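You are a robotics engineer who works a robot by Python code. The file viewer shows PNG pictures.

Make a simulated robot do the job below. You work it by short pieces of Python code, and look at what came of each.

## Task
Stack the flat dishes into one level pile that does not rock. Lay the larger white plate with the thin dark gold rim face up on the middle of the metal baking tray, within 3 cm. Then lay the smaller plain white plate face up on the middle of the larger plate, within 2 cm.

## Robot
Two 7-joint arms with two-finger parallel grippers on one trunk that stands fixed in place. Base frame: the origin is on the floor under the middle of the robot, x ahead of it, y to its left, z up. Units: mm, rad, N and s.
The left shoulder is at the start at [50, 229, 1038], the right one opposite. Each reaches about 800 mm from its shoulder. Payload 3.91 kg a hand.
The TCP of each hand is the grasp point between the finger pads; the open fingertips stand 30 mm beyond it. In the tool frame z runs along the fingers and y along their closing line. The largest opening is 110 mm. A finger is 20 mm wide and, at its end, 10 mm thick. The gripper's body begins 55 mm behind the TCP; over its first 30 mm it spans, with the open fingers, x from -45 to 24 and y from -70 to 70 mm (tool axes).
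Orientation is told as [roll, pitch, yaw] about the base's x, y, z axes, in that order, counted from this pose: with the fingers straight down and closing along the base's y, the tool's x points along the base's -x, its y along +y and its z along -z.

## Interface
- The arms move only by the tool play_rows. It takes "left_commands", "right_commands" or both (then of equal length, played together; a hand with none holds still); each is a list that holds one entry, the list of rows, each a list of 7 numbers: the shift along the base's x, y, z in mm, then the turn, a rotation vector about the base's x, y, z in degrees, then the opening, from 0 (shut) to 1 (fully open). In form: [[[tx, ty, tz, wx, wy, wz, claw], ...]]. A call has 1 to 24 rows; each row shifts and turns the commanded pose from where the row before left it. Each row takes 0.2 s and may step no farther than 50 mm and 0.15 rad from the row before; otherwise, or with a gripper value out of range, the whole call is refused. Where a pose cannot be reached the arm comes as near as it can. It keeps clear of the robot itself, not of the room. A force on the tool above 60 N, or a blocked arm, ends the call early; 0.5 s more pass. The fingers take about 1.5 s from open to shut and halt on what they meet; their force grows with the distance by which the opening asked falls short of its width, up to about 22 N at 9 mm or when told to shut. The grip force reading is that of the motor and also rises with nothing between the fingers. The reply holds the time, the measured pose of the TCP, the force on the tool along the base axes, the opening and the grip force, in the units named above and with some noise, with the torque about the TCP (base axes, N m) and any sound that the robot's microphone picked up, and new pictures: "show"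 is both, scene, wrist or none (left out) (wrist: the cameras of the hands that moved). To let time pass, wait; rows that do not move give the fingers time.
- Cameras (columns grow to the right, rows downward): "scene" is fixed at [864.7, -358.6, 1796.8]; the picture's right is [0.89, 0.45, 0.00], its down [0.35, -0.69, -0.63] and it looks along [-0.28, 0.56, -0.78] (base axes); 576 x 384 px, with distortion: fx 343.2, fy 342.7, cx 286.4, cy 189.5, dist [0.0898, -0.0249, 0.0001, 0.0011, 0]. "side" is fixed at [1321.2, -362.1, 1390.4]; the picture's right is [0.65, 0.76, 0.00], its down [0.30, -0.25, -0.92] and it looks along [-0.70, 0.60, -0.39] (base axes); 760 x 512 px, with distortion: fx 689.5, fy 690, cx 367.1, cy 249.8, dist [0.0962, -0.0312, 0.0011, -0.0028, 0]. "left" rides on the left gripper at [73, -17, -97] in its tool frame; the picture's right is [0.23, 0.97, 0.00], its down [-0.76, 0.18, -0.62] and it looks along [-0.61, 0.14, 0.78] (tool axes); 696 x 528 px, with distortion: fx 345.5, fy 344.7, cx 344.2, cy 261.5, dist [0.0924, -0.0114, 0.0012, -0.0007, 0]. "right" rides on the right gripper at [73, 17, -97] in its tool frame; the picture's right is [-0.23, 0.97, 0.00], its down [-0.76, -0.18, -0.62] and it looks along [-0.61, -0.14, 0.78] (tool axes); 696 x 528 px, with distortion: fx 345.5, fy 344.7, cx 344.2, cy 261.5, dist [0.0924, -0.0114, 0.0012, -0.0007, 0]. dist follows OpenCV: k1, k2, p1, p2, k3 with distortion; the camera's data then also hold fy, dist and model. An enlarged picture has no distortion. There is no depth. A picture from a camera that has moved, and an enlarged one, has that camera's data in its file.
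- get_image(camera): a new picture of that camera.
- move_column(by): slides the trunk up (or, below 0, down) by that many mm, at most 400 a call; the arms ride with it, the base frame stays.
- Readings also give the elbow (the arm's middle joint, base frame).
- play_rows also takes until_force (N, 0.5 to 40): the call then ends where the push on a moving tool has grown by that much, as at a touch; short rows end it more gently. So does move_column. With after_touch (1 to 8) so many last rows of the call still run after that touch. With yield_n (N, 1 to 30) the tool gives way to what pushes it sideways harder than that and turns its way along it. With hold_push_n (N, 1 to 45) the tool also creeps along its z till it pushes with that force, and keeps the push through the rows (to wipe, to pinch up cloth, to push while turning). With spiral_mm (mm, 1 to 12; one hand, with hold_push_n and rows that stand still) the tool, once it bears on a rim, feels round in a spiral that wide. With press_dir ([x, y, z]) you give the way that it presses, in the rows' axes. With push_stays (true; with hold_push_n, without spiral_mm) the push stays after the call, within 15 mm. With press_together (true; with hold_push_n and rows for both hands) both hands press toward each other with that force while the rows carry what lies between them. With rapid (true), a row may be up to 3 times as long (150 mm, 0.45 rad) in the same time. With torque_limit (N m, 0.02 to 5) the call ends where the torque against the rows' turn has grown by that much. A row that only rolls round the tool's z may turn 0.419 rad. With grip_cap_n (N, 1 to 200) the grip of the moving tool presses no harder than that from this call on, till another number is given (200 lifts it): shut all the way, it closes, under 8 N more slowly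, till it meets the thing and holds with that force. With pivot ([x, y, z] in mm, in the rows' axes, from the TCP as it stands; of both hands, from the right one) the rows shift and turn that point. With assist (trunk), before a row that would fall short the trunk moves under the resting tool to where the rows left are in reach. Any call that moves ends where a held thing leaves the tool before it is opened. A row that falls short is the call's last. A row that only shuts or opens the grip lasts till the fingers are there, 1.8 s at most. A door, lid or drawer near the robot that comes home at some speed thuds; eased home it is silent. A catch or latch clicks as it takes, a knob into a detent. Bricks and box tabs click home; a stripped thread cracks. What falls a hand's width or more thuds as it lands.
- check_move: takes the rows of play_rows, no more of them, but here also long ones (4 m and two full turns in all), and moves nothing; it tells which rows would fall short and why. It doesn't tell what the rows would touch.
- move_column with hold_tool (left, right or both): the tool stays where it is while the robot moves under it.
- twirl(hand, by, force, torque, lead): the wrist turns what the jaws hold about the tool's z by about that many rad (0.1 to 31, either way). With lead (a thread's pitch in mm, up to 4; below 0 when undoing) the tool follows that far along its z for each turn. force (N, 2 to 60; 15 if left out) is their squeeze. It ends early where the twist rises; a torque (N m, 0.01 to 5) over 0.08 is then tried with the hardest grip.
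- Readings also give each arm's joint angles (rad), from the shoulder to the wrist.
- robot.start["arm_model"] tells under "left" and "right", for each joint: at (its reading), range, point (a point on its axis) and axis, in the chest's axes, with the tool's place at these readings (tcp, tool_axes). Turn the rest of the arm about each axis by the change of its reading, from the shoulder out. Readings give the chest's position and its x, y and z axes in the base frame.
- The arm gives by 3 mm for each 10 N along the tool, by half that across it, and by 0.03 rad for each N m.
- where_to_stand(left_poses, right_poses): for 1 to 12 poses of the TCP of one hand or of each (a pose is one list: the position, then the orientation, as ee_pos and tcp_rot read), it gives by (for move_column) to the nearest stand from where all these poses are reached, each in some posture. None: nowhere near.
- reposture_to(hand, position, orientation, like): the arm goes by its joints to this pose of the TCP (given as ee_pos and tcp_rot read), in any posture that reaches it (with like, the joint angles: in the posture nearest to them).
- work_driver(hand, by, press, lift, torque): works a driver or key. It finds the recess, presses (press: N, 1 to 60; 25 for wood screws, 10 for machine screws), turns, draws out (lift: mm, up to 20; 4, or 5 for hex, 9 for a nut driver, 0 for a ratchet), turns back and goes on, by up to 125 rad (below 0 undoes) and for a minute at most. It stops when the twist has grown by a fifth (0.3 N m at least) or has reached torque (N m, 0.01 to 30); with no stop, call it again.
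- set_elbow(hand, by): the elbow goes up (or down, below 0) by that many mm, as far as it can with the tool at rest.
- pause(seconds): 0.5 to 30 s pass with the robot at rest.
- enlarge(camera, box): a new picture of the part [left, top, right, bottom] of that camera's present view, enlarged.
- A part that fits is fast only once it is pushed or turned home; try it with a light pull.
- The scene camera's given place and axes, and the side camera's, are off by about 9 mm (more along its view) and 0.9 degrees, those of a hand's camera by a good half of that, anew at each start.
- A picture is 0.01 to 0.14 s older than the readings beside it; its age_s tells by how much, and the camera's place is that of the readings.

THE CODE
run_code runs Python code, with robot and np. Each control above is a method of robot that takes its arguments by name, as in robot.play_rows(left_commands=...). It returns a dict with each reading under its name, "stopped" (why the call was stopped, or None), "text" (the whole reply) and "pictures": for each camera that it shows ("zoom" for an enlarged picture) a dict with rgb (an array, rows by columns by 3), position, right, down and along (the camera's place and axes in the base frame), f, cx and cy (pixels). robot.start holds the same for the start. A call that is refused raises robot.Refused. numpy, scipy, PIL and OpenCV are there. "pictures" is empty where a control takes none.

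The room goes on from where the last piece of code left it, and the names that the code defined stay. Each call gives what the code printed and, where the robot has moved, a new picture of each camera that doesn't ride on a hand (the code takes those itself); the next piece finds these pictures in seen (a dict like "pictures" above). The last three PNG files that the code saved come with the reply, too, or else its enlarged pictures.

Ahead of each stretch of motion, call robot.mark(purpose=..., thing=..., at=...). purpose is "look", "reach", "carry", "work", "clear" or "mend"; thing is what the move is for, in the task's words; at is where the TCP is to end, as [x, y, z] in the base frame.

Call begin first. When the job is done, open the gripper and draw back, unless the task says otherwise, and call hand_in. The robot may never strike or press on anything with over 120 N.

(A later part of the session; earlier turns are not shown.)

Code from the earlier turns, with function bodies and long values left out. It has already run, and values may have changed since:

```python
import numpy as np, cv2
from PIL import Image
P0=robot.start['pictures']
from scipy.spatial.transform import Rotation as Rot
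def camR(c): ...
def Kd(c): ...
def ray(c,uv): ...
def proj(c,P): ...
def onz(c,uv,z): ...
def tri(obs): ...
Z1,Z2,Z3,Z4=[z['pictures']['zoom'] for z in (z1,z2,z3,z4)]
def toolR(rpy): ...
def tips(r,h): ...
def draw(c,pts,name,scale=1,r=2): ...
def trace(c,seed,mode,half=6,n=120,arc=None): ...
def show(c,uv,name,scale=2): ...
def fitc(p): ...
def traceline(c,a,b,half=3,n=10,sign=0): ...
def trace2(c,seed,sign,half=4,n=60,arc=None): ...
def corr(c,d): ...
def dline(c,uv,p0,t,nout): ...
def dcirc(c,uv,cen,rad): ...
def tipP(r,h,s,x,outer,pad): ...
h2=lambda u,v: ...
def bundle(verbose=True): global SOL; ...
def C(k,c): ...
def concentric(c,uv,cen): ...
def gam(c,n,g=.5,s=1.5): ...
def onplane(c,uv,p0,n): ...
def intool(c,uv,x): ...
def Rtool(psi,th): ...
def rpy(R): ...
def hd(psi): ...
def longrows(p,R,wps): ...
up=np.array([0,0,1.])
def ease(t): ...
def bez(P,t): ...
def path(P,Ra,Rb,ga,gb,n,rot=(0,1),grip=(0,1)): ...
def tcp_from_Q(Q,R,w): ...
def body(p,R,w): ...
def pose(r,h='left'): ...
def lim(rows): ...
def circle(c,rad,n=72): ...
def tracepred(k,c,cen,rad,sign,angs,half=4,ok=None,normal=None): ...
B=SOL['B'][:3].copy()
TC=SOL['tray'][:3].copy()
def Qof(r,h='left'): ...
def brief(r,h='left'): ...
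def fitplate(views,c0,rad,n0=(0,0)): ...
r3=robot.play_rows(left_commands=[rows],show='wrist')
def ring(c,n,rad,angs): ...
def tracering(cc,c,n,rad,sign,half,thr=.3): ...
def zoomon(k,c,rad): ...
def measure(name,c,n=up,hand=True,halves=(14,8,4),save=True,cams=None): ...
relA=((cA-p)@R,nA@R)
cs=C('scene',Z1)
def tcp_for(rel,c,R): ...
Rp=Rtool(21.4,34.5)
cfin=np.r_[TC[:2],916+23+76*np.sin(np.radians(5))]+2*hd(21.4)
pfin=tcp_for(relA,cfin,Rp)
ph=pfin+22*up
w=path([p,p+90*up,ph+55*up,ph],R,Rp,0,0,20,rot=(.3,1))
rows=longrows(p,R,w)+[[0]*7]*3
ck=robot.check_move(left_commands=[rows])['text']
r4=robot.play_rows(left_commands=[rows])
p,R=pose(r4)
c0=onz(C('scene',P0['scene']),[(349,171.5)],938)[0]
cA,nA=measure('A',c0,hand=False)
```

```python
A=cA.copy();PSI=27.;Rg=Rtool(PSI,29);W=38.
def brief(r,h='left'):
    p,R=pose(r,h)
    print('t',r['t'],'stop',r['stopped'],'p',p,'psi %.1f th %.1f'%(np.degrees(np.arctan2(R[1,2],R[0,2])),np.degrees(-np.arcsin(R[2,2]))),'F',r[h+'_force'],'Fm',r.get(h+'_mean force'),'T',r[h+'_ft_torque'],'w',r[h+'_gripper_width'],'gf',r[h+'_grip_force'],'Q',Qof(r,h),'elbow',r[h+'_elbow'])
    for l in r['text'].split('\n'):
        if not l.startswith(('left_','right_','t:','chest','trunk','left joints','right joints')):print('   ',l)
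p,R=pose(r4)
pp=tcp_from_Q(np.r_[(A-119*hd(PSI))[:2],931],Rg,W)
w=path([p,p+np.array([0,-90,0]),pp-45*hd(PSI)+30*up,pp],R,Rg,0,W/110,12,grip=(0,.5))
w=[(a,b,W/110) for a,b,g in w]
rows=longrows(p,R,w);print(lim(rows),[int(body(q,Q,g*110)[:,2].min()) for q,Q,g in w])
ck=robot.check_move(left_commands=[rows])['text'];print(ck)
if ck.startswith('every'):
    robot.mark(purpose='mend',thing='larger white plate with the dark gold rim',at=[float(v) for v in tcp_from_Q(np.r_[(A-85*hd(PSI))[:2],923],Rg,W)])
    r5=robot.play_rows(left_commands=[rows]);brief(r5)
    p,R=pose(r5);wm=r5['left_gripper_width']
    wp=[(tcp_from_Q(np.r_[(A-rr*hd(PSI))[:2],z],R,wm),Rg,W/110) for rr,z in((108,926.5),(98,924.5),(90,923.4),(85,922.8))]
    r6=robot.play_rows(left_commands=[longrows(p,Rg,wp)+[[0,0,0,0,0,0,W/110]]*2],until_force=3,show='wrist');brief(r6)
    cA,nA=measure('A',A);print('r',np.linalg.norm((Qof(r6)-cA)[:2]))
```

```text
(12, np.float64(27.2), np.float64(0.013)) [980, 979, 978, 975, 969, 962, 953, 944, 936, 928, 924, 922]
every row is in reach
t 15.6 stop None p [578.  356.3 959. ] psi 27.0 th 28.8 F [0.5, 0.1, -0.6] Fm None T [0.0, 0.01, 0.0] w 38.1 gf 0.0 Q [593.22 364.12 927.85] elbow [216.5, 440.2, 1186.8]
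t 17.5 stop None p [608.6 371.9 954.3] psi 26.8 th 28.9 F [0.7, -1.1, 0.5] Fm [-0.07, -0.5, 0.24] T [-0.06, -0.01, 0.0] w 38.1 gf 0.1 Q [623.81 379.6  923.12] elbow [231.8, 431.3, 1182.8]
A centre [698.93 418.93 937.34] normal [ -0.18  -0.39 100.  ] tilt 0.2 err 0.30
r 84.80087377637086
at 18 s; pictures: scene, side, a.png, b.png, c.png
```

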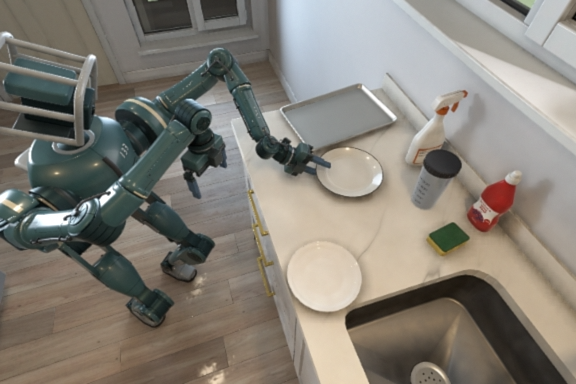

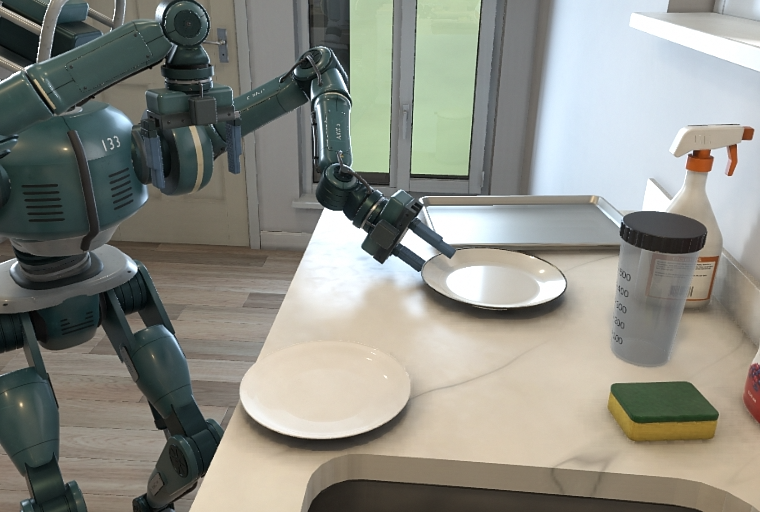

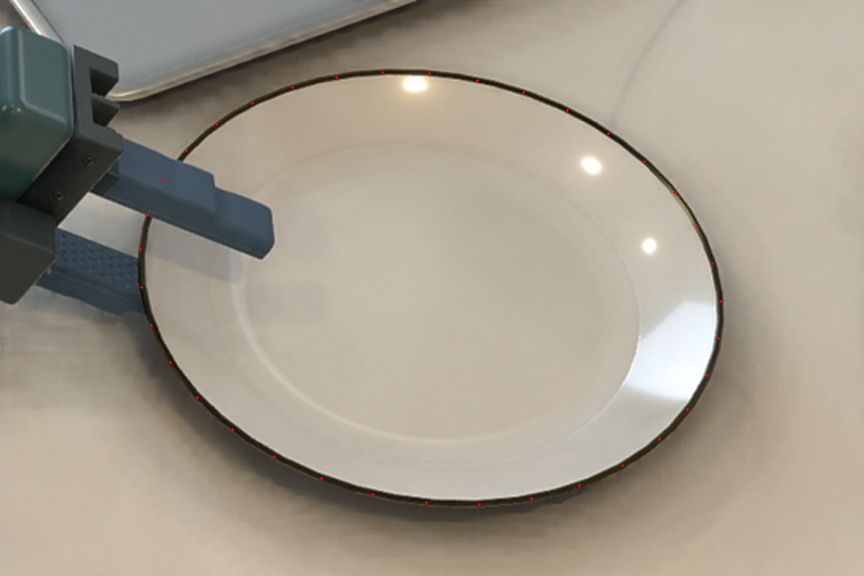

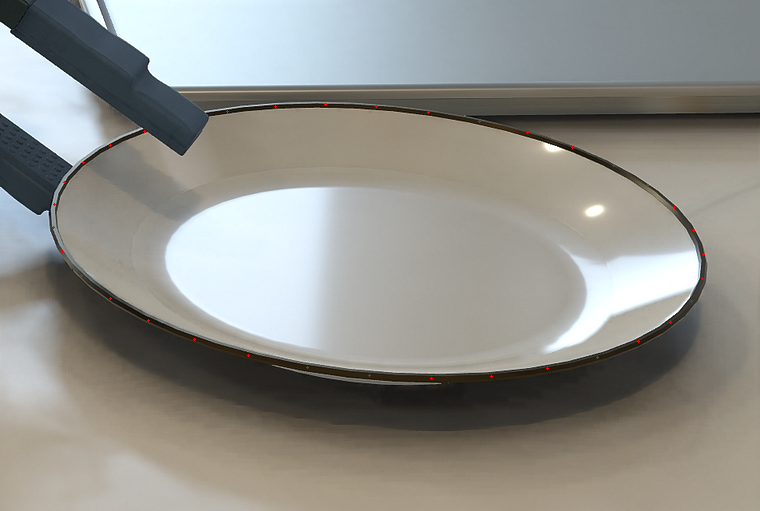

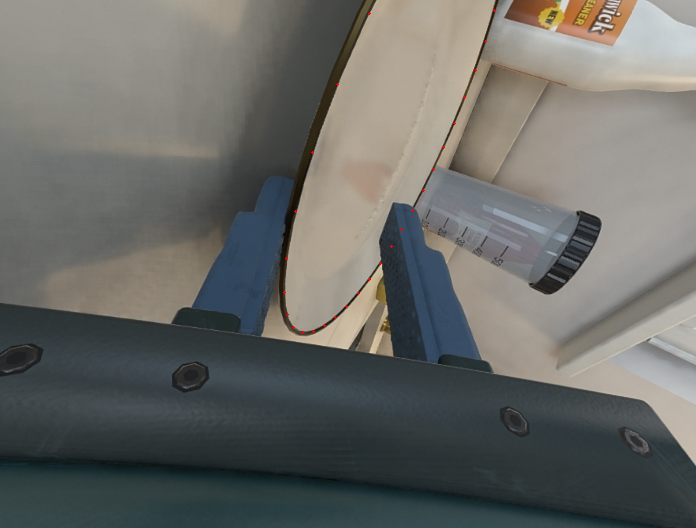

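```python
rows=[[*map(float,-1.*hd(PSI)),0,0,0,g] for g in(.28,.22,.16,.10)]+[[0,0,0,0,0,0,0.]]*3
r7=robot.play_rows(left_commands=[rows]);brief(r7)
def inhand(name,r,rel,save=False,halves=(14,8,4)):
    p,R=pose(r);c,n=measure(name,p+R@rel[0],R@rel[1],save=save,halves=halves);rel2=((c-p)@R,n@R)
    e=-rel2[0]+rel2[1]*(rel2[0]@rel2[1]);e/=np.linalg.norm(e)
    print('  rel',rel2[0],'angle %.1f'%np.degrees(np.arctan2(-rel2[1][2],rel2[1][1])),'rim in tool',rel2[0]+SOL[name][3]*e);return rel2
rel7=inhand('A',r7,relA)
r8=robot.pause(seconds=1.5);brief(r8)
rel8=inhand('A',r8,rel7,True)
```

```text
t 19.8 stop None p [605.2 371.6 953.7] psi 26.9 th 29.7 F [-0.2, 1.0, -0.3] Fm [0.1, 0.09, 0.15] T [-0.18, 0.35, 0.03] w 3.3 gf 22.1 Q [627.7  383.02 937.39] elbow [231.7, 434.3, 1184.7]
A centre [706.01 420.36 948.31] normal [ 3.22 -5.28 99.81] tilt 3.5 err 0.18
  rel [-2.05 50.84 99.91] angle 29.4 rim in tool [ 0.27 -3.66  3.08]
t 21.3 stop None p [604.2 370.5 955.3] psi 26.9 th 29.7 F [-0.3, 0.1, -0.2] Fm [0.11, -0.04, -0.27] T [-0.16, 0.34, 0.02] w 3.3 gf 21.7 Q [626.7  381.92 938.99] elbow [228.2, 437.1, 1184.9]
A centre [705.49 419.75 949.53] normal [ 3.03 -5.27 99.82] tilt 3.5 err 0.14
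  rel [ -1.83  50.83 100.65] angle 29.5 rim in tool [ 0.29 -3.84  3.92]
at 21 s; pictures: scene, side, a.png, b.png, c.png
```

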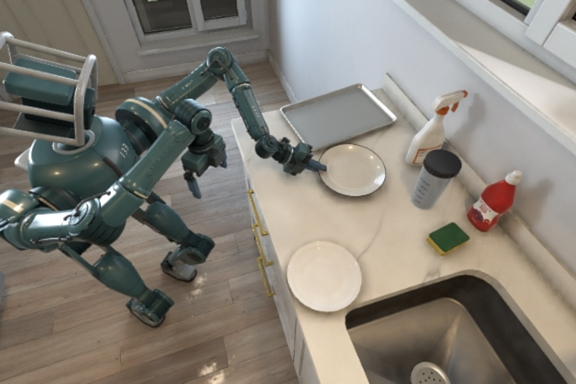

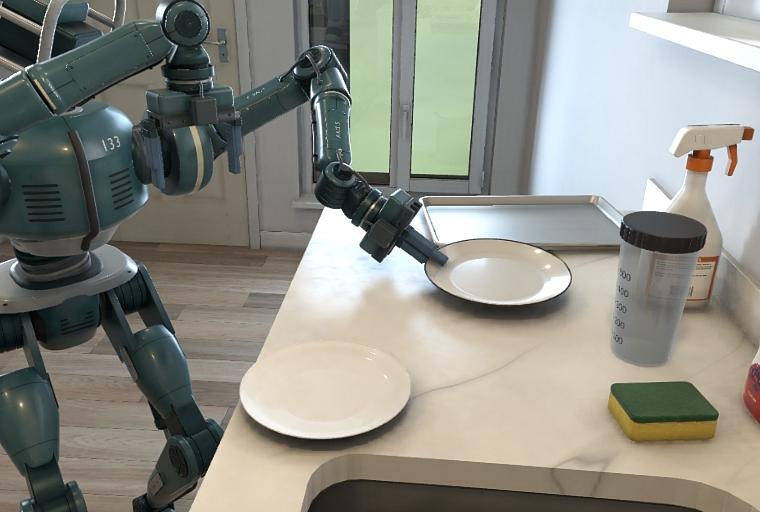

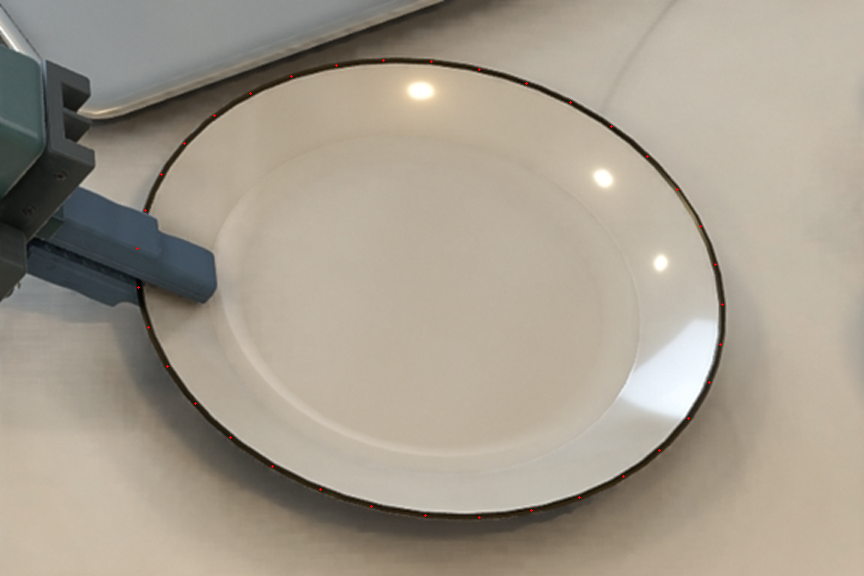

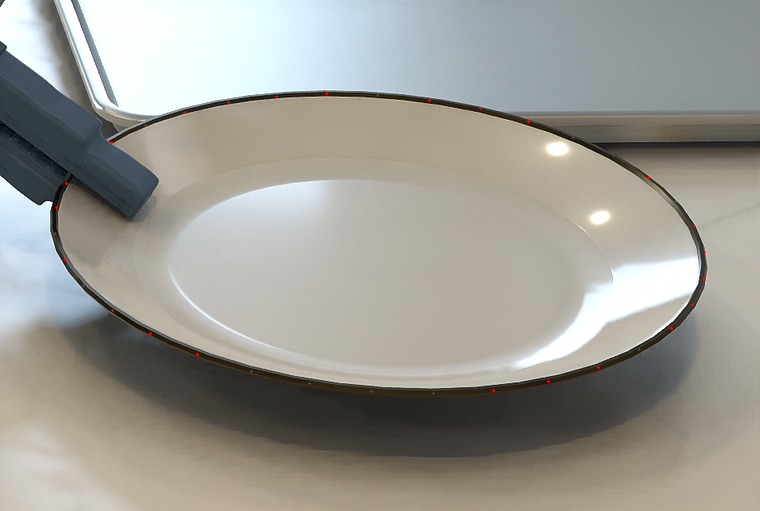

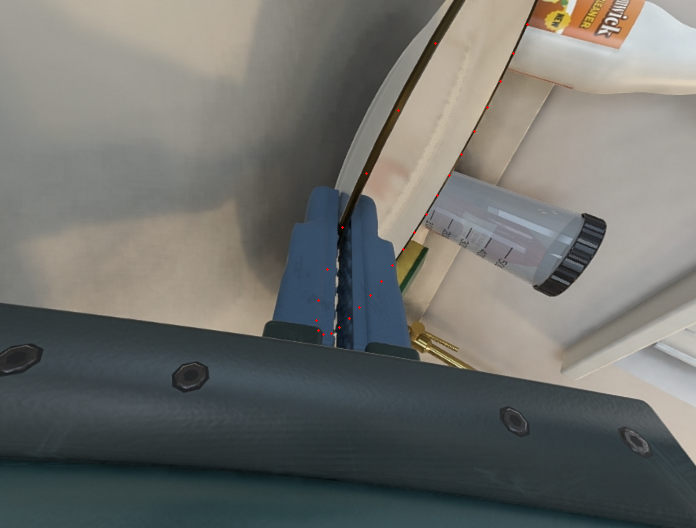

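```python
def handshot(): return robot.get_image(camera='left')['pictures']['left']
def toolcam(c):
    # the hand picture with its camera given in the tool frame
    d=dict(c);d['position']=np.array([73.,-17,-97]);Rm=np.array([[.228,.9737,0],[-.7611,.1788,-.6234],[-.6071,.1417,.7819]])
    U,_,V=np.linalg.svd(Rm);d['right'],d['down'],d['along']=U@V;return C('left',d)
def edgeshift(c1,c2,rel,name='A'):
    o=[]
    for c in(c1,c2):
        cc=toolcam(c);rad=SOL[name][3];n=rel[1]
        uv=tracering(cc,rel[0],n,rad,-1 if name=='A' else 0,8,0);o.append(uv)
    d=np.linalg.norm(o[1]-o[0],axis=1);print('edge shift px: median %.2f'%np.median(d),np.round(d[::3],1))
ha=handshot();za1=robot.enlarge(camera='left',box=[280,160,400,260])['pictures']['zoom']
r9=robot.pause(seconds=2);brief(r9)
hb=handshot();za2=robot.enlarge(camera='left',box=[280,160,400,260])['pictures']['zoom']
edgeshift(ha,hb,rel8)
rel9=inhand('A',r9,rel8)
Image.fromarray((255*(np.hstack([za1['rgb'],za2['rgb']])/255.)**.6).astype(np.uint8)).save('a.png')
```

```text
t 23.3 stop None p [604.2 370.5 955.3] psi 26.9 th 29.7 F [0.4, 0.3, 0.3] Fm [0.1, 0.0, 0.17] T [-0.17, 0.37, -0.02] w 3.3 gf 21.8 Q [626.7  381.92 938.99] elbow [231.5, 435.6, 1187.5]
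edge shift px: median 0.10 [0.  0.  0.  5.4 5.9 0.2 1.9 0.  0.  1.2 0.9 0.1 0.  0.1 0.1 0.1 0.1 0. ]
A centre [705.5  419.72 949.57] normal [ 3.   -5.3  99.81] tilt 3.5 err 0.14
  rel [ -1.86  50.86 100.63] angle 29.6 rim in tool [ 0.29 -3.85  3.92]
at 23 s; pictures: scene, side, a.png
```

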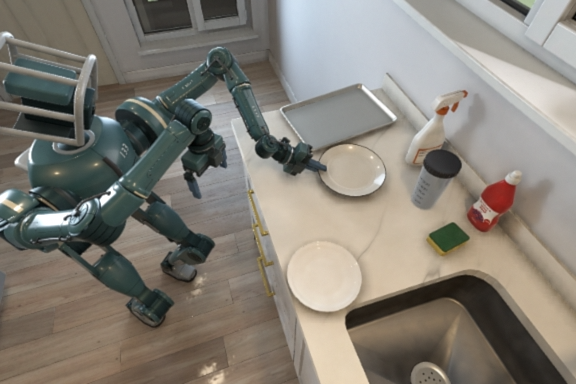

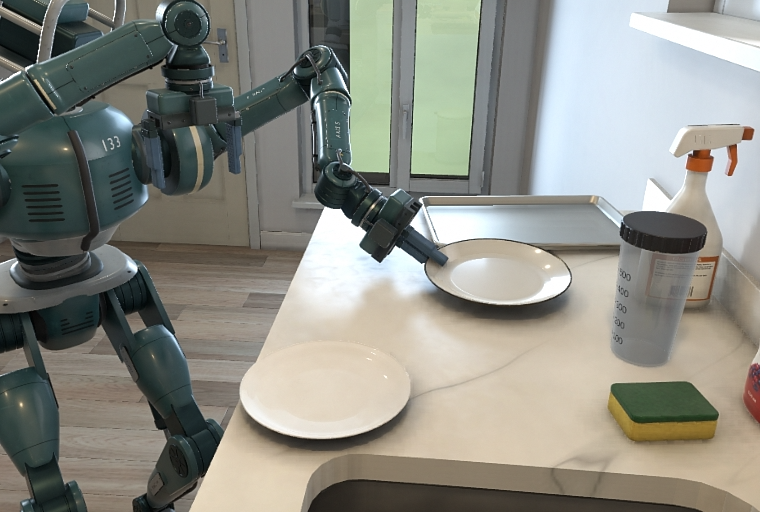

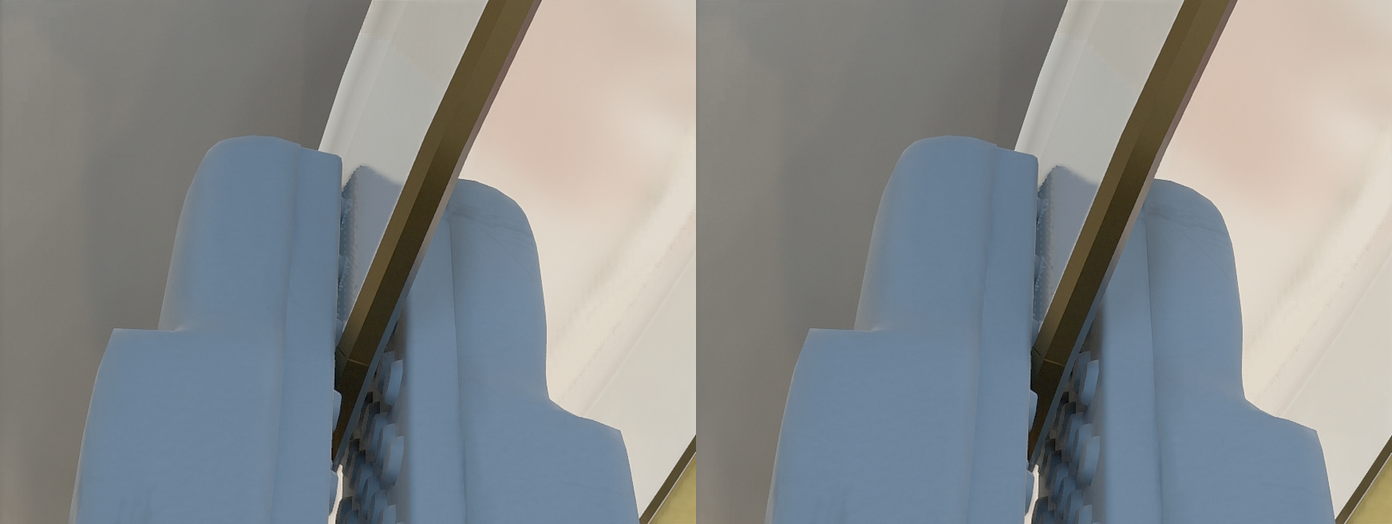

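```python
def level(R,rel,n=up):
    m=R@rel[1];ax=np.cross(m,n);s=np.linalg.norm(ax)
    return Rot.from_rotvec(ax/s*np.arctan2(s,m@n)).as_matrix()@R
p,R=pose(r9);R2=level(R,rel9)
c2=p+R@rel9[0]+np.array([-6,4,14])
w=path([p,tcp_for(rel9,c2,R2)],R,R2,0,0,7)
robot.mark(purpose='carry',thing='larger white plate with the dark gold rim',at=[float(v) for v in pfin])
r10=robot.play_rows(left_commands=[longrows(p,R,w)+[[0]*7]*2]);brief(r10)
hc=handshot();edgeshift(hb,hc,rel9)
rel10=inhand('A',r10,rel9)
za3=robot.enlarge(camera='left',box=[280,160,400,260])['pictures']['zoom']
Image.fromarray((255*(np.hstack([za2['rgb'],za3['rgb']])/255.)**.6).astype(np.uint8)).save('a.png')
```

```text
t 25.2 stop None p [598.4 375.1 967.6] psi 24.9 th 28.9 F [-0.1, 0.1, -2.0] Fm [0.01, 0.12, -3.71] T [-0.17, 0.4, -0.01] w 3.3 gf 21.8 Q [621.54 385.72 951.65] elbow [213.6, 445.5, 1186.4]
Traceback (most recent call last):
  File "code22", line 10, in <module>
    hc=handshot();edgeshift(hb,hc,rel9)
                  ~~~~~~~~~^^^^^^^^^^^^
  File "code21", line 12, in edgeshift
    d=np.linalg.norm(o[1]-o[0],axis=1);print('edge shift px: median %.2f'%np.median(d),np.round(d[::3],1))
                     ~~~~^~~~~
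ValueError: operands could not be broadcast together with shapes (53,2) (54,2)
at 25 s; pictures: scene, side
```

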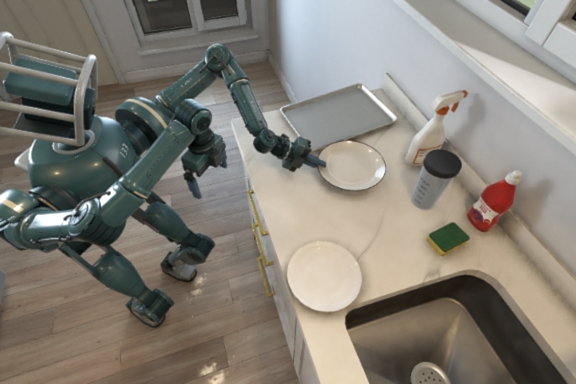

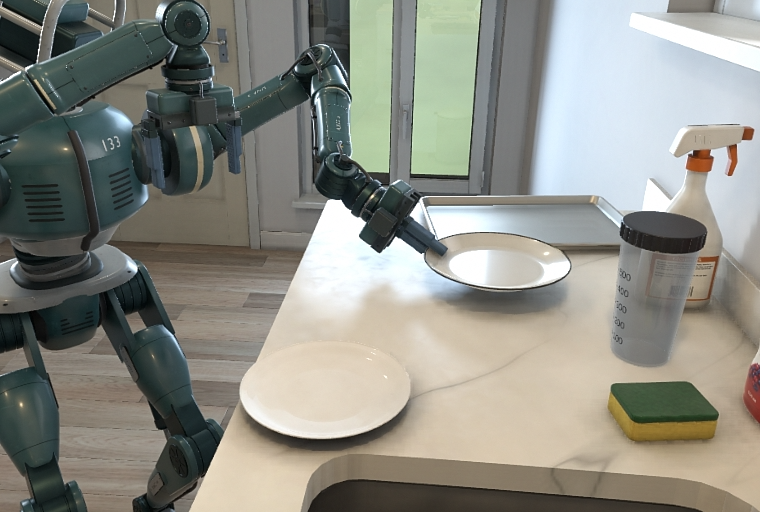

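```python
rel10=inhand('A',r10,rel9,True,halves=(20,14,8,4))
za3=robot.enlarge(camera='left',box=[280,160,400,260])['pictures']['zoom']
Image.fromarray((255*(np.hstack([za2['rgb'],za3['rgb']])/255.)**.6).astype(np.uint8)).save('d.png')
```

```text
A centre [700.13 422.55 966.38] normal [-1.25 -0.77 99.99] tilt 0.8 err 0.24
  rel [-3.33 53.12 98.84] angle 29.8 rim in tool [ 0.14 -1.94  2.36]
at 25 s; pictures: b.png, c.png, d.png
```

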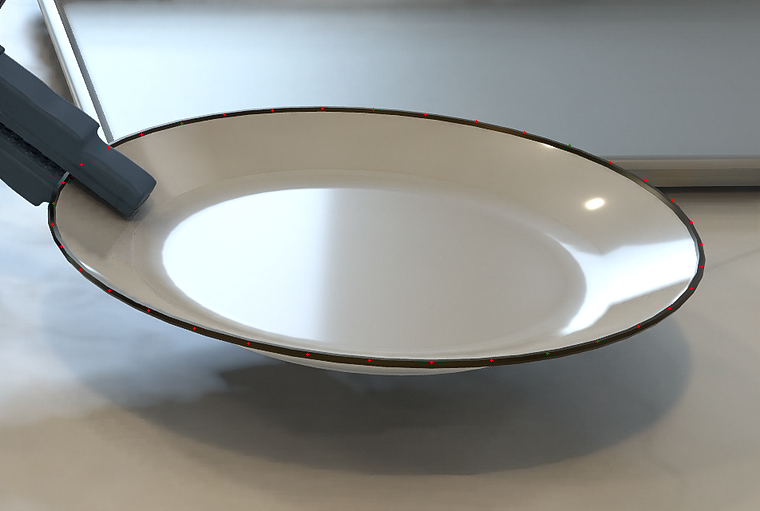

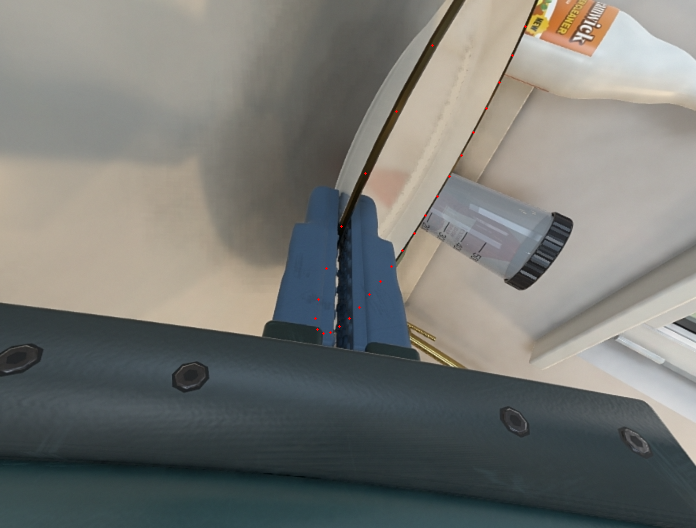

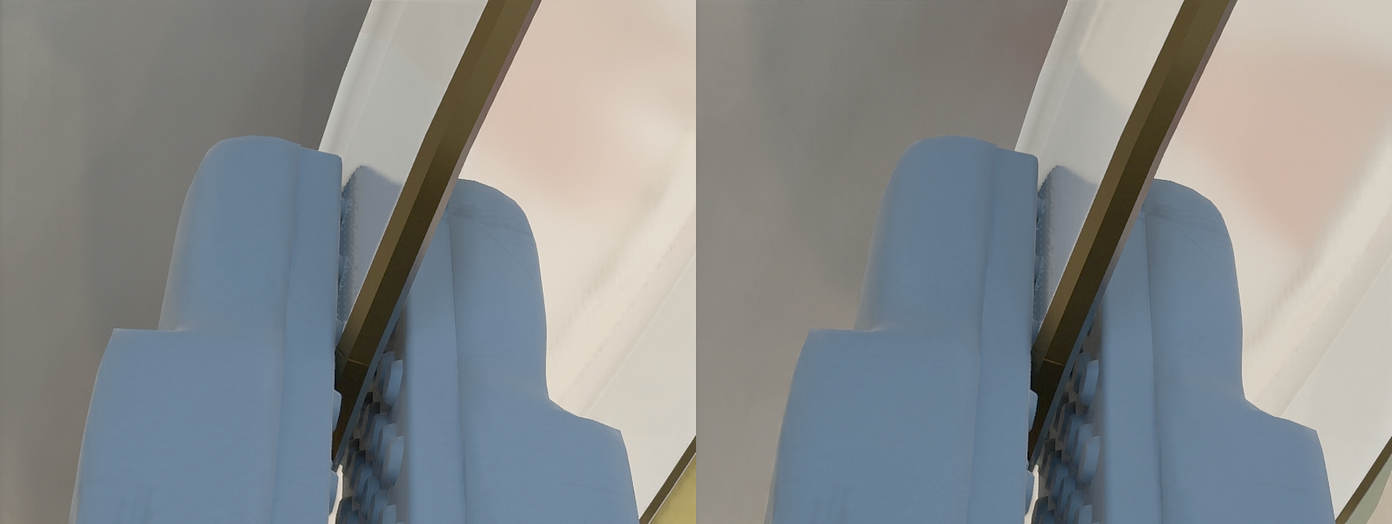

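```python
def trap(t,a=.22):
    v=1/(1-a)
    f=lambda u:v*(u/2-a/(2*np.pi)*np.sin(np.pi*u/a))
    return f(t) if t<a else (1-f(1-t) if t>1-a else v*(t-a/2))
def path2(P,Ra,Rb,g,n,a=.22):
    S=np.array([bez(P,t) for t in np.linspace(0,1,400)]);L=np.r_[0,np.cumsum(np.linalg.norm(np.diff(S,axis=0),axis=1))];L/=L[-1]
    rv=Rot.from_matrix(Rb@Ra.T).as_rotvec();w=[]
    for i in range(1,n+1):
        s=trap(i/n,a);w.append((np.array([np.interp(s,L,S[:,k]) for k in range(3)]),Rot.from_rotvec(rv*s).as_matrix()@Ra,g))
    return w
Rz=lambda a:Rot.from_rotvec(np.radians(a)*up).as_matrix()
p,R=pose(r10);R2=Rz(-3.5)@R
pe=tcp_for(rel10,np.r_[TC[:2],966],R2)
w=path2([p,pe],R,R2,0,24)
rows=longrows(p,R,w);print(lim(rows))
ck=robot.check_move(left_commands=[rows])['text'];print(ck)
if ck.startswith('every'):
    r11=robot.play_rows(left_commands=[rows]);brief(r11)
    rel11=inhand('A',r11,rel10,True)
    za4=robot.enlarge(camera='left',box=[280,160,400,260])['pictures']['zoom']
    Image.fromarray((255*(np.hstack([za3['rgb'],za4['rgb']])/255.)**.6).astype(np.uint8)).save('d.png')
```

```text
(24, np.float64(16.5), np.float64(0.003))
every row is in reach
t 30.8 stop None p [449.6 643.6 968.3] psi 21.4 th 29.0 F [-0.8, 0.2, -3.2] Fm None T [-0.14, 0.35, 0.05] w 3.3 gf 22.0 Q [473.34 652.77 952.32] elbow [30.7, 502.8, 1178.8]
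A centre [552.67 687.69 964.9 ] normal [-0.98 -0.5  99.99] tilt 0.6 err 0.30
  rel [ 0.02 51.43 99.66] angle 29.7 rim in tool [ 0.27 -3.56  3.09]
at 31 s; pictures: scene, side, b.png, c.png, d.png
```

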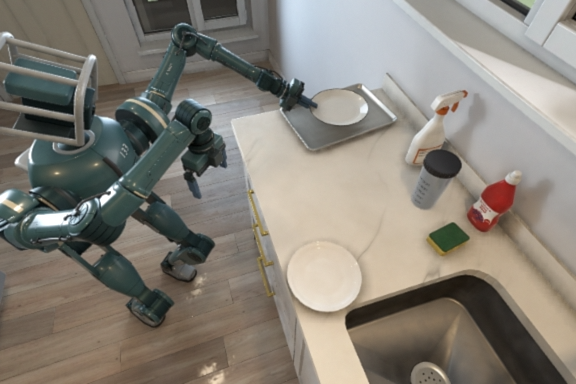

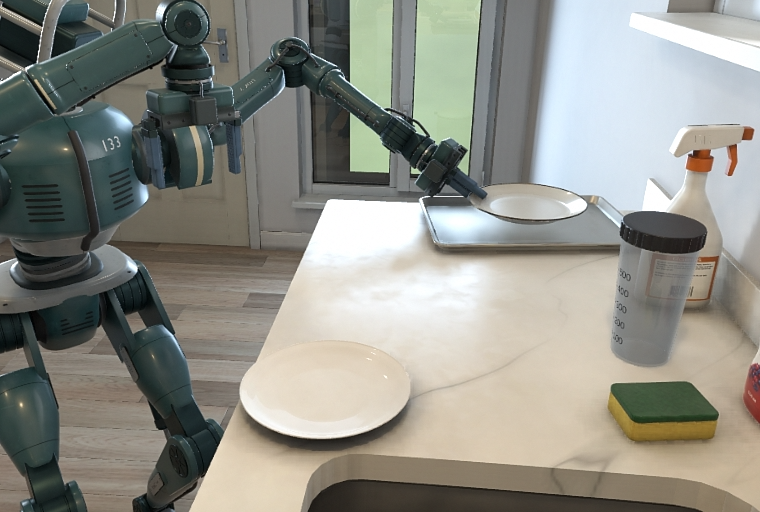

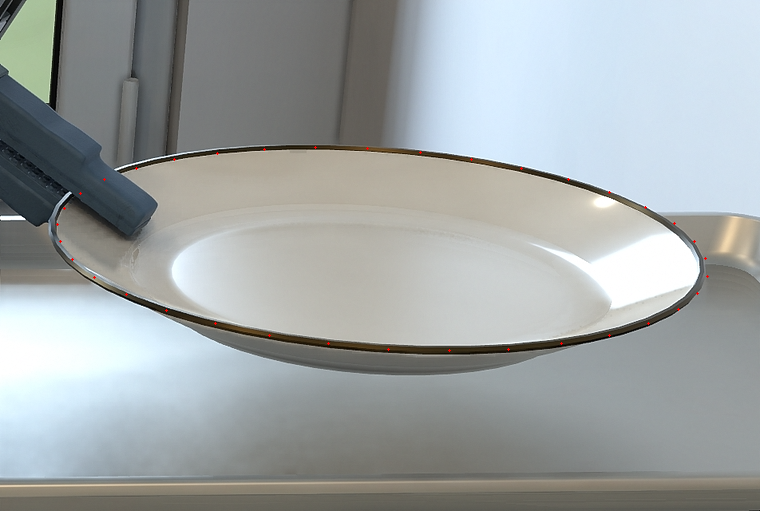

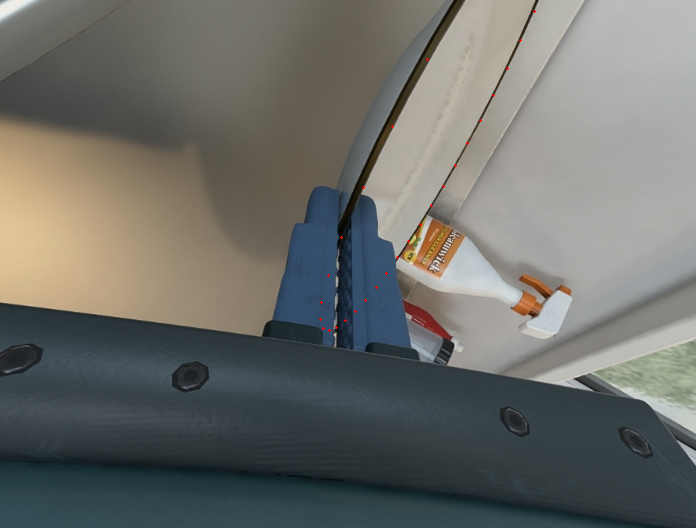

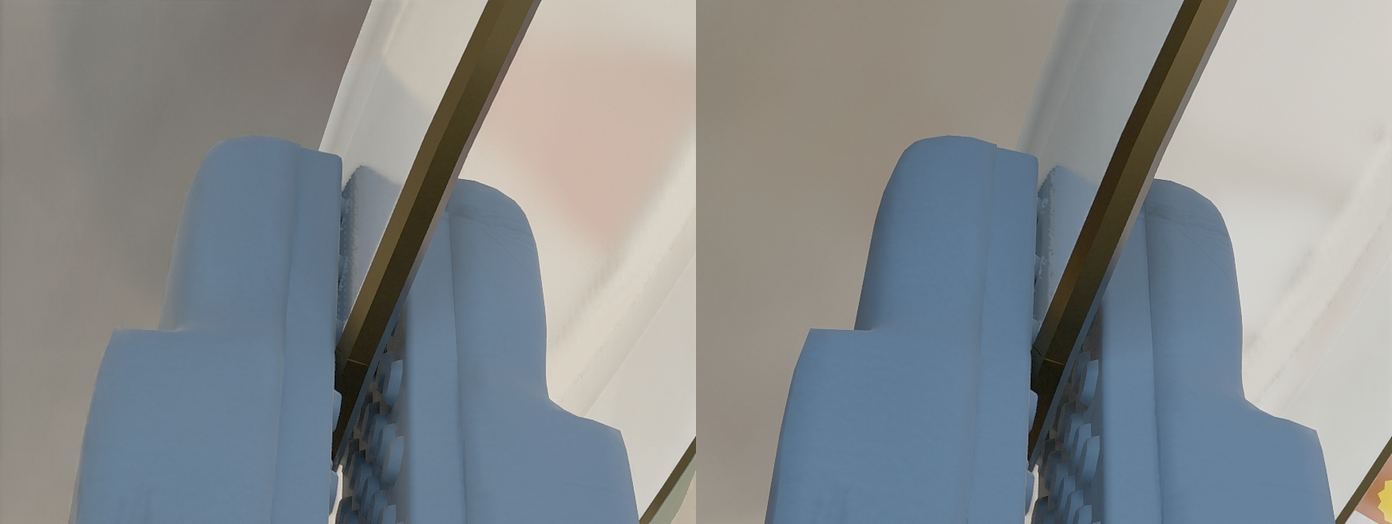

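```python
p,R=pose(r11);PS=21.4
nt=np.cos(np.radians(3.7))*up+np.sin(np.radians(3.7))*hd(PS)
R2=level(R,rel11,nt)
pe=tcp_for(rel11,np.r_[TC[:2],942]+2*hd(PS),R2)
w=path([p,pe+7*up],R,R2,0,0,4)+[(pe+k*up,R2,0) for k in(4.5,2,0)]
r12=robot.play_rows(left_commands=[longrows(p,R,w)],until_force=2);brief(r12)
rel12=inhand('A',r12,rel11,False)
zf=robot.enlarge(camera='side',box=[400,125,600,260])['pictures']['zoom'];gam(zf,'b.png',.7)
```

```text
t 33.7 stop None p [452.3 643.6 955. ] psi 21.1 th 32.7 F [-0.2, 0.5, -2.7] Fm None T [-0.09, 0.16, 0.03] w 3.0 gf 21.8 Q [475.14 652.29 937.54] elbow [59.9, 491.0, 1204.1]
A centre [556.12 686.36 944.85] normal [ 4.36  1.97 99.89] tilt 2.7 err 0.26
  rel [-1.28 52.13 99.95] angle 30.0 rim in tool [ 0.27 -3.38  3.68]
at 34 s; pictures: scene, side, b.png
```

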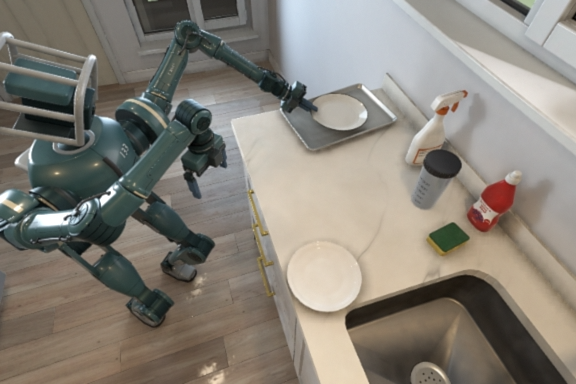

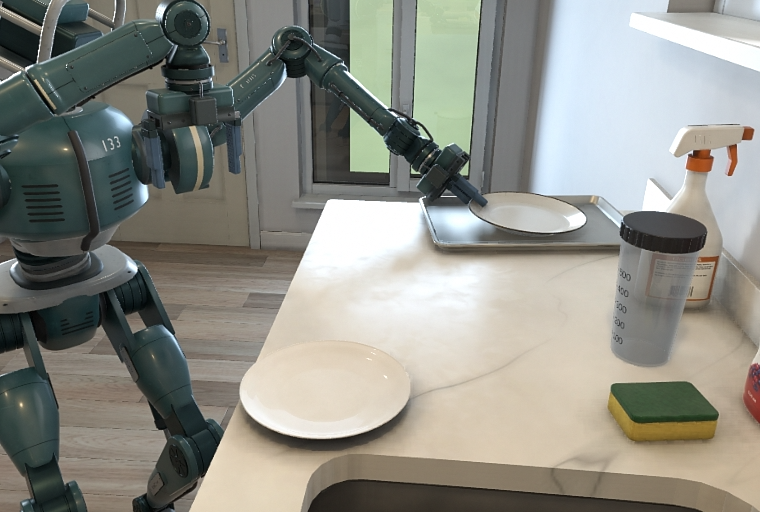

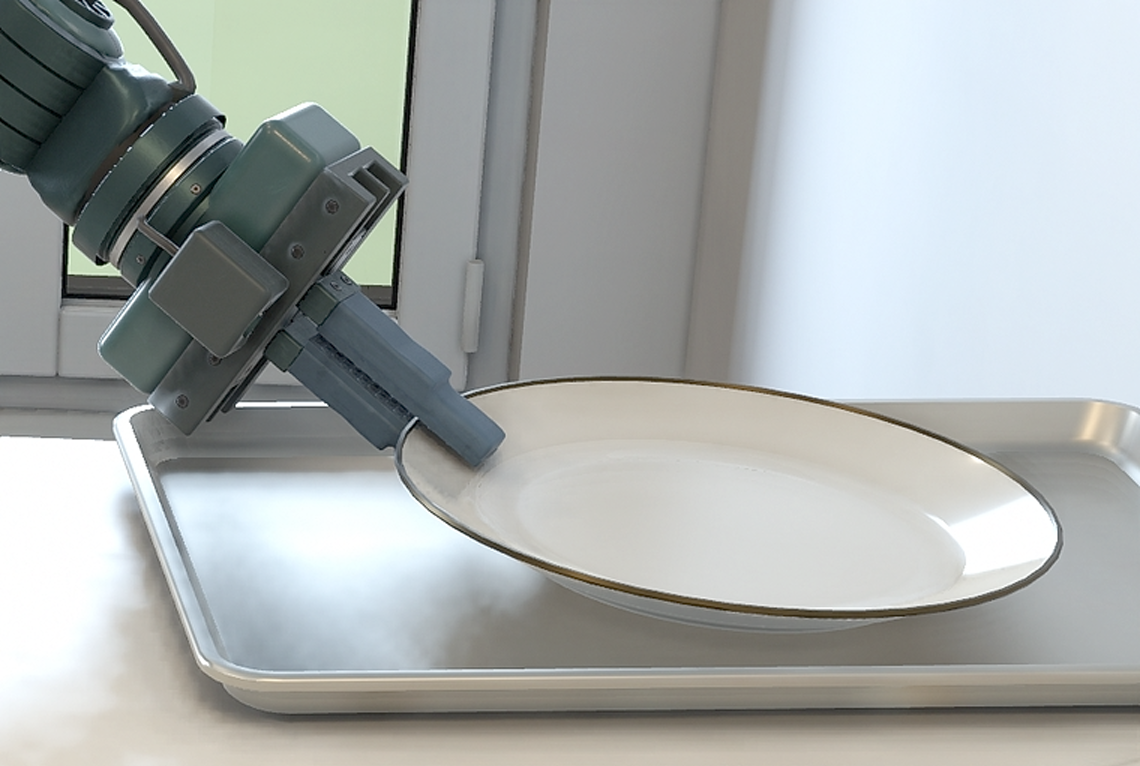

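```python
p,R=pose(r12)
gs=[9,13,17,21,25,28.5]
w=[(p+hd(PS)*3.5*(i+1)/6,R,g/110) for i,g in enumerate(gs)]
w+=[w[-1]]*2
q=w[-1][0];pe=q-50*hd(PS)+32*up
w+=path([q,q-28*hd(PS)+9*up,pe],R,R,28.5/110,28.5/110,6)
robot.mark(purpose='clear',thing='larger white plate with the dark gold rim',at=[float(v) for v in pe])
r13=robot.play_rows(left_commands=[longrows(p,R,w)]);brief(r13)
cA,nA=measure('A',np.r_[TC[:2],941]);print('off',cA[:2]-TC[:2])
```

```text
t 37.6 stop None p [408.8 625.9 985.6] psi 21.2 th 32.9 F [0.2, 0.3, -0.8] Fm None T [-0.01, -0.03, 0.02] w 28.3 gf 0.0 Q [425.5  631.28 957.45] elbow [22.2, 459.8, 1241.7]
A centre [555.58 686.08 940.94] normal [  0.06  -0.3  100.  ] tilt 0.2 err 0.60
off [2.29 0.25]
at 38 s; pictures: scene, side, a.png, b.png, c.png
```

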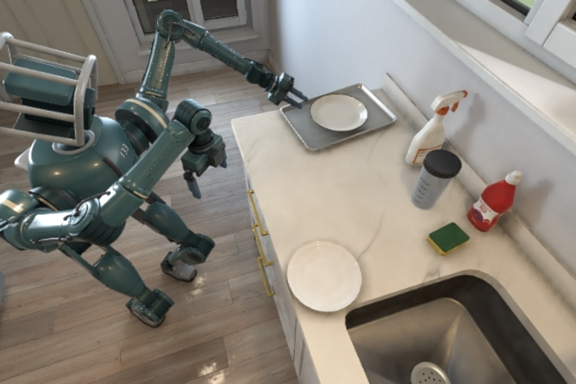

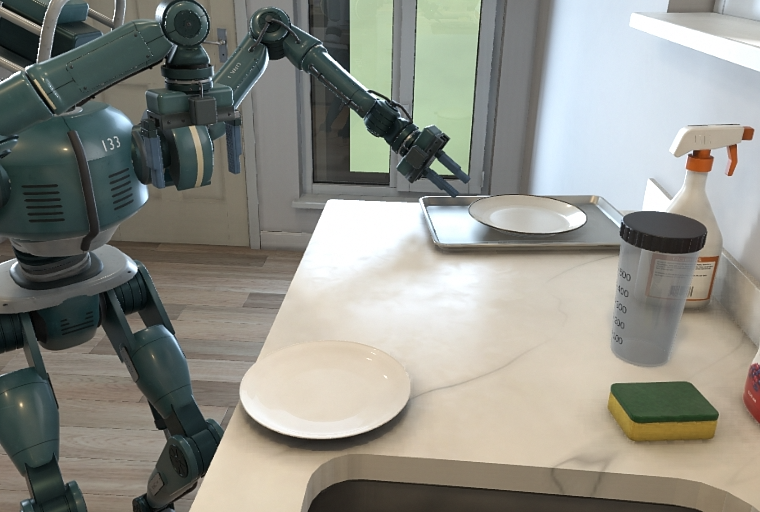

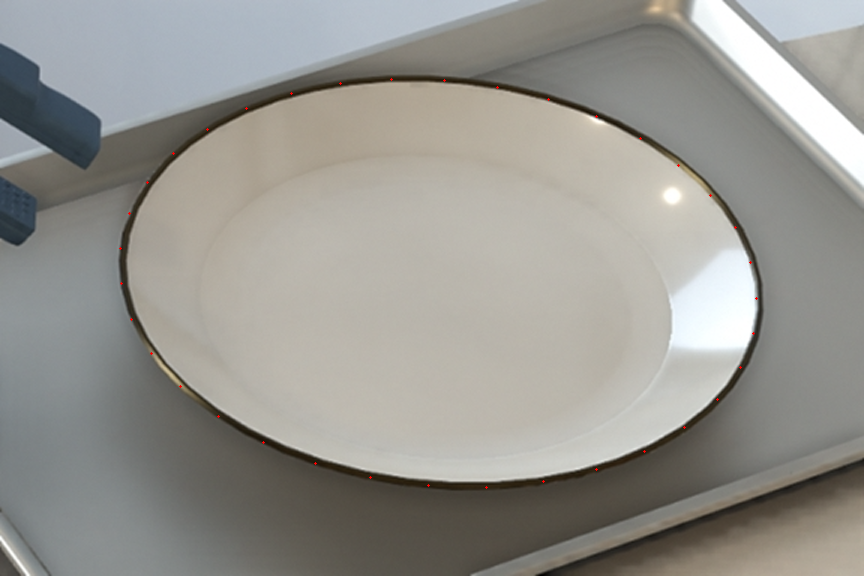

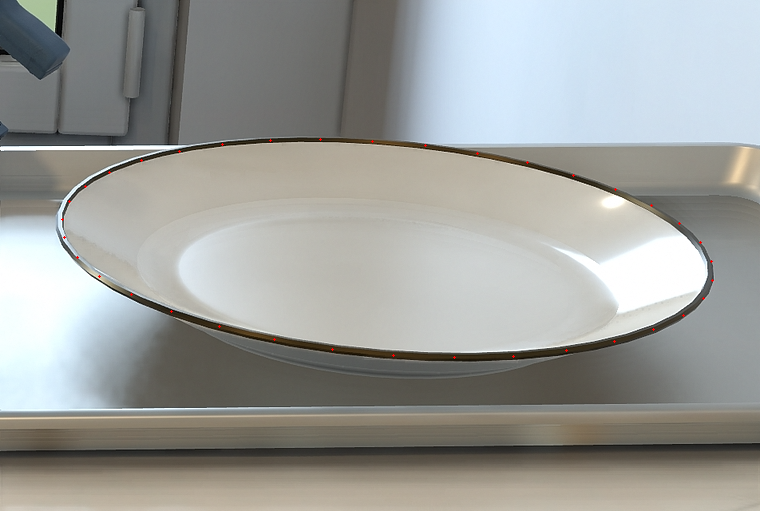

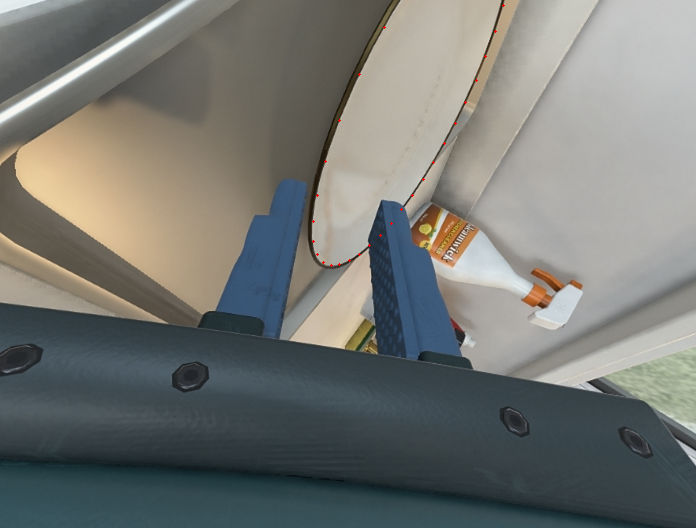

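```python
A2=cA.copy()
p,R=pose(r13);pr,Rr=pose(r13,'right')
U=hd(45.26);E0=np.array([186.6,478.35,915.]);print('centre to edge',(B-E0)@U)
def planB(ps,prn,n=24,th=22,Wb=22.):
    Rb=Rtool(ps,th);pp=tcp_from_Q(np.r_[(B-120*hd(ps))[:2],932],Rb,Wb)
    wl=path([p,np.array([500,420,1015.]),pp+np.array([-70,40,45.]),pp],R,Rb,28.3/110,Wb/110,n)
    m=14;wr=path([pr,pr+np.array([30,-170,0]),np.array(prn,float)],Rr,Rr,1,1,m);wr+=[wr[-1]]*(n-m)
    return wl,wr
for ps in(20,25,30,35):
    wl,wr=planB(ps,(370,-300,1100))
    print(ps,lim(longrows(p,R,wl)),lim(longrows(pr,Rr,wr)),robot.check_move(left_commands=[longrows(p,R,wl)],right_commands=[longrows(pr,Rr,wr)])['text'])
    Rb=wl[-1][1];q=tcp_from_Q(np.r_[(B-83*hd(ps))[:2],923],Rb,4)
    wl2=wl[1::2]+[(q,Rb,.2),(q-45*U,Rb,.2),(q-45*U+20*hd(ps)-7*up,Rb,.2)];wr2=wr[1::2]+[wr[-1]]*3
    print('   ',robot.check_move(left_commands=[longrows(p,R,wl2)],right_commands=[longrows(pr,Rr,wr2)])['text'])
```

```text
centre to edge 99.17136374478797
20 (24, np.float64(51.0), np.float64(0.013)) (24, np.float64(40.9), np.float64(0.0)) left hand would fall short: row 14, 15, 16, 17, 18, 19, 20, 21, 22, 23, 24 (row 14: joint 1, 2 at its end (1 is at the shoulder); short by 7.0 mm and 0.0 rad; another posture of the arm reaches the last pose; with assist the robot looks for a place from which the rows are in reach)
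    left hand would fall short: row 7, 8, 9, 10, 11, 12, 13, 14, 15 (row 7: joint 1, 2 at its end (1 is at the shoulder); short by 7.0 mm and 0.0 rad; another posture of the arm reaches the last pose; with assist the robot looks for a place from which the rows are in reach)
25 (24, np.float64(52.1), np.float64(0.013)) (24, np.float64(40.9), np.float64(0.0)) left hand would fall short: row 14, 15, 16, 17, 18, 19, 20, 21, 22, 23, 24 (row 14: joint 1, 2 at its end (1 is at the shoulder); short by 24.0 mm and 0.0 rad; another posture of the arm reaches the last pose; with assist the robot looks for a place from which the rows are in reach)
    left hand would fall short: row 7, 8, 9, 10, 11, 12, 13, 14, 15 (row 7: joint 1, 2 at its end (1 is at the shoulder); short by 25.0 mm and 0.0 rad; another posture of the arm reaches the last pose; with assist the robot looks for a place from which the rows are in reach)
30 (24, np.float64(53.2), np.float64(0.015)) (24, np.float64(40.9), np.float64(0.0)) left hand would fall short: row 14, 15, 16, 17, 18, 19, 20, 21, 22, 23, 24 (row 14: joint 1, 2 at its end (1 is at the shoulder); short by 41.0 mm and 0.017 rad; another posture of the arm reaches the last pose; with assist the robot looks for a place from which the rows are in reach)
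    left hand would fall short: row 7, 8, 9, 10, 11, 12, 13, 14, 15 (row 7: joint 1, 2 at its end (1 is at the shoulder); short by 42.0 mm and 0.017 rad; another posture of the arm reaches the last pose; with assist the robot looks for a place from which the rows are in reach)
35 (24, np.float64(54.2), np.float64(0.018)) (24, np.float64(40.9), np.float64(0.0)) left hand would fall short: row 13, 14, 15, 16, 17, 18, 19, 20, 21, 22, 23, 24 (row 13: joint 1, 2 at its end (1 is at the shoulder); short by 8.0 mm and 0.0 rad; another posture of the arm reaches the last pose; with assist the robot looks for a place from which the rows are in reach)
    left hand would fall short: row 7, 8, 9, 10, 11, 12, 13, 14, 15 (row 7: joint 1, 2 at its end (1 is at the shoulder); short by 57.0 mm and 0.035 rad; another posture of the arm reaches the last pose; with assist the robot looks for a place from which the rows are in reach)
at 38 s; pictures: scene, side
```

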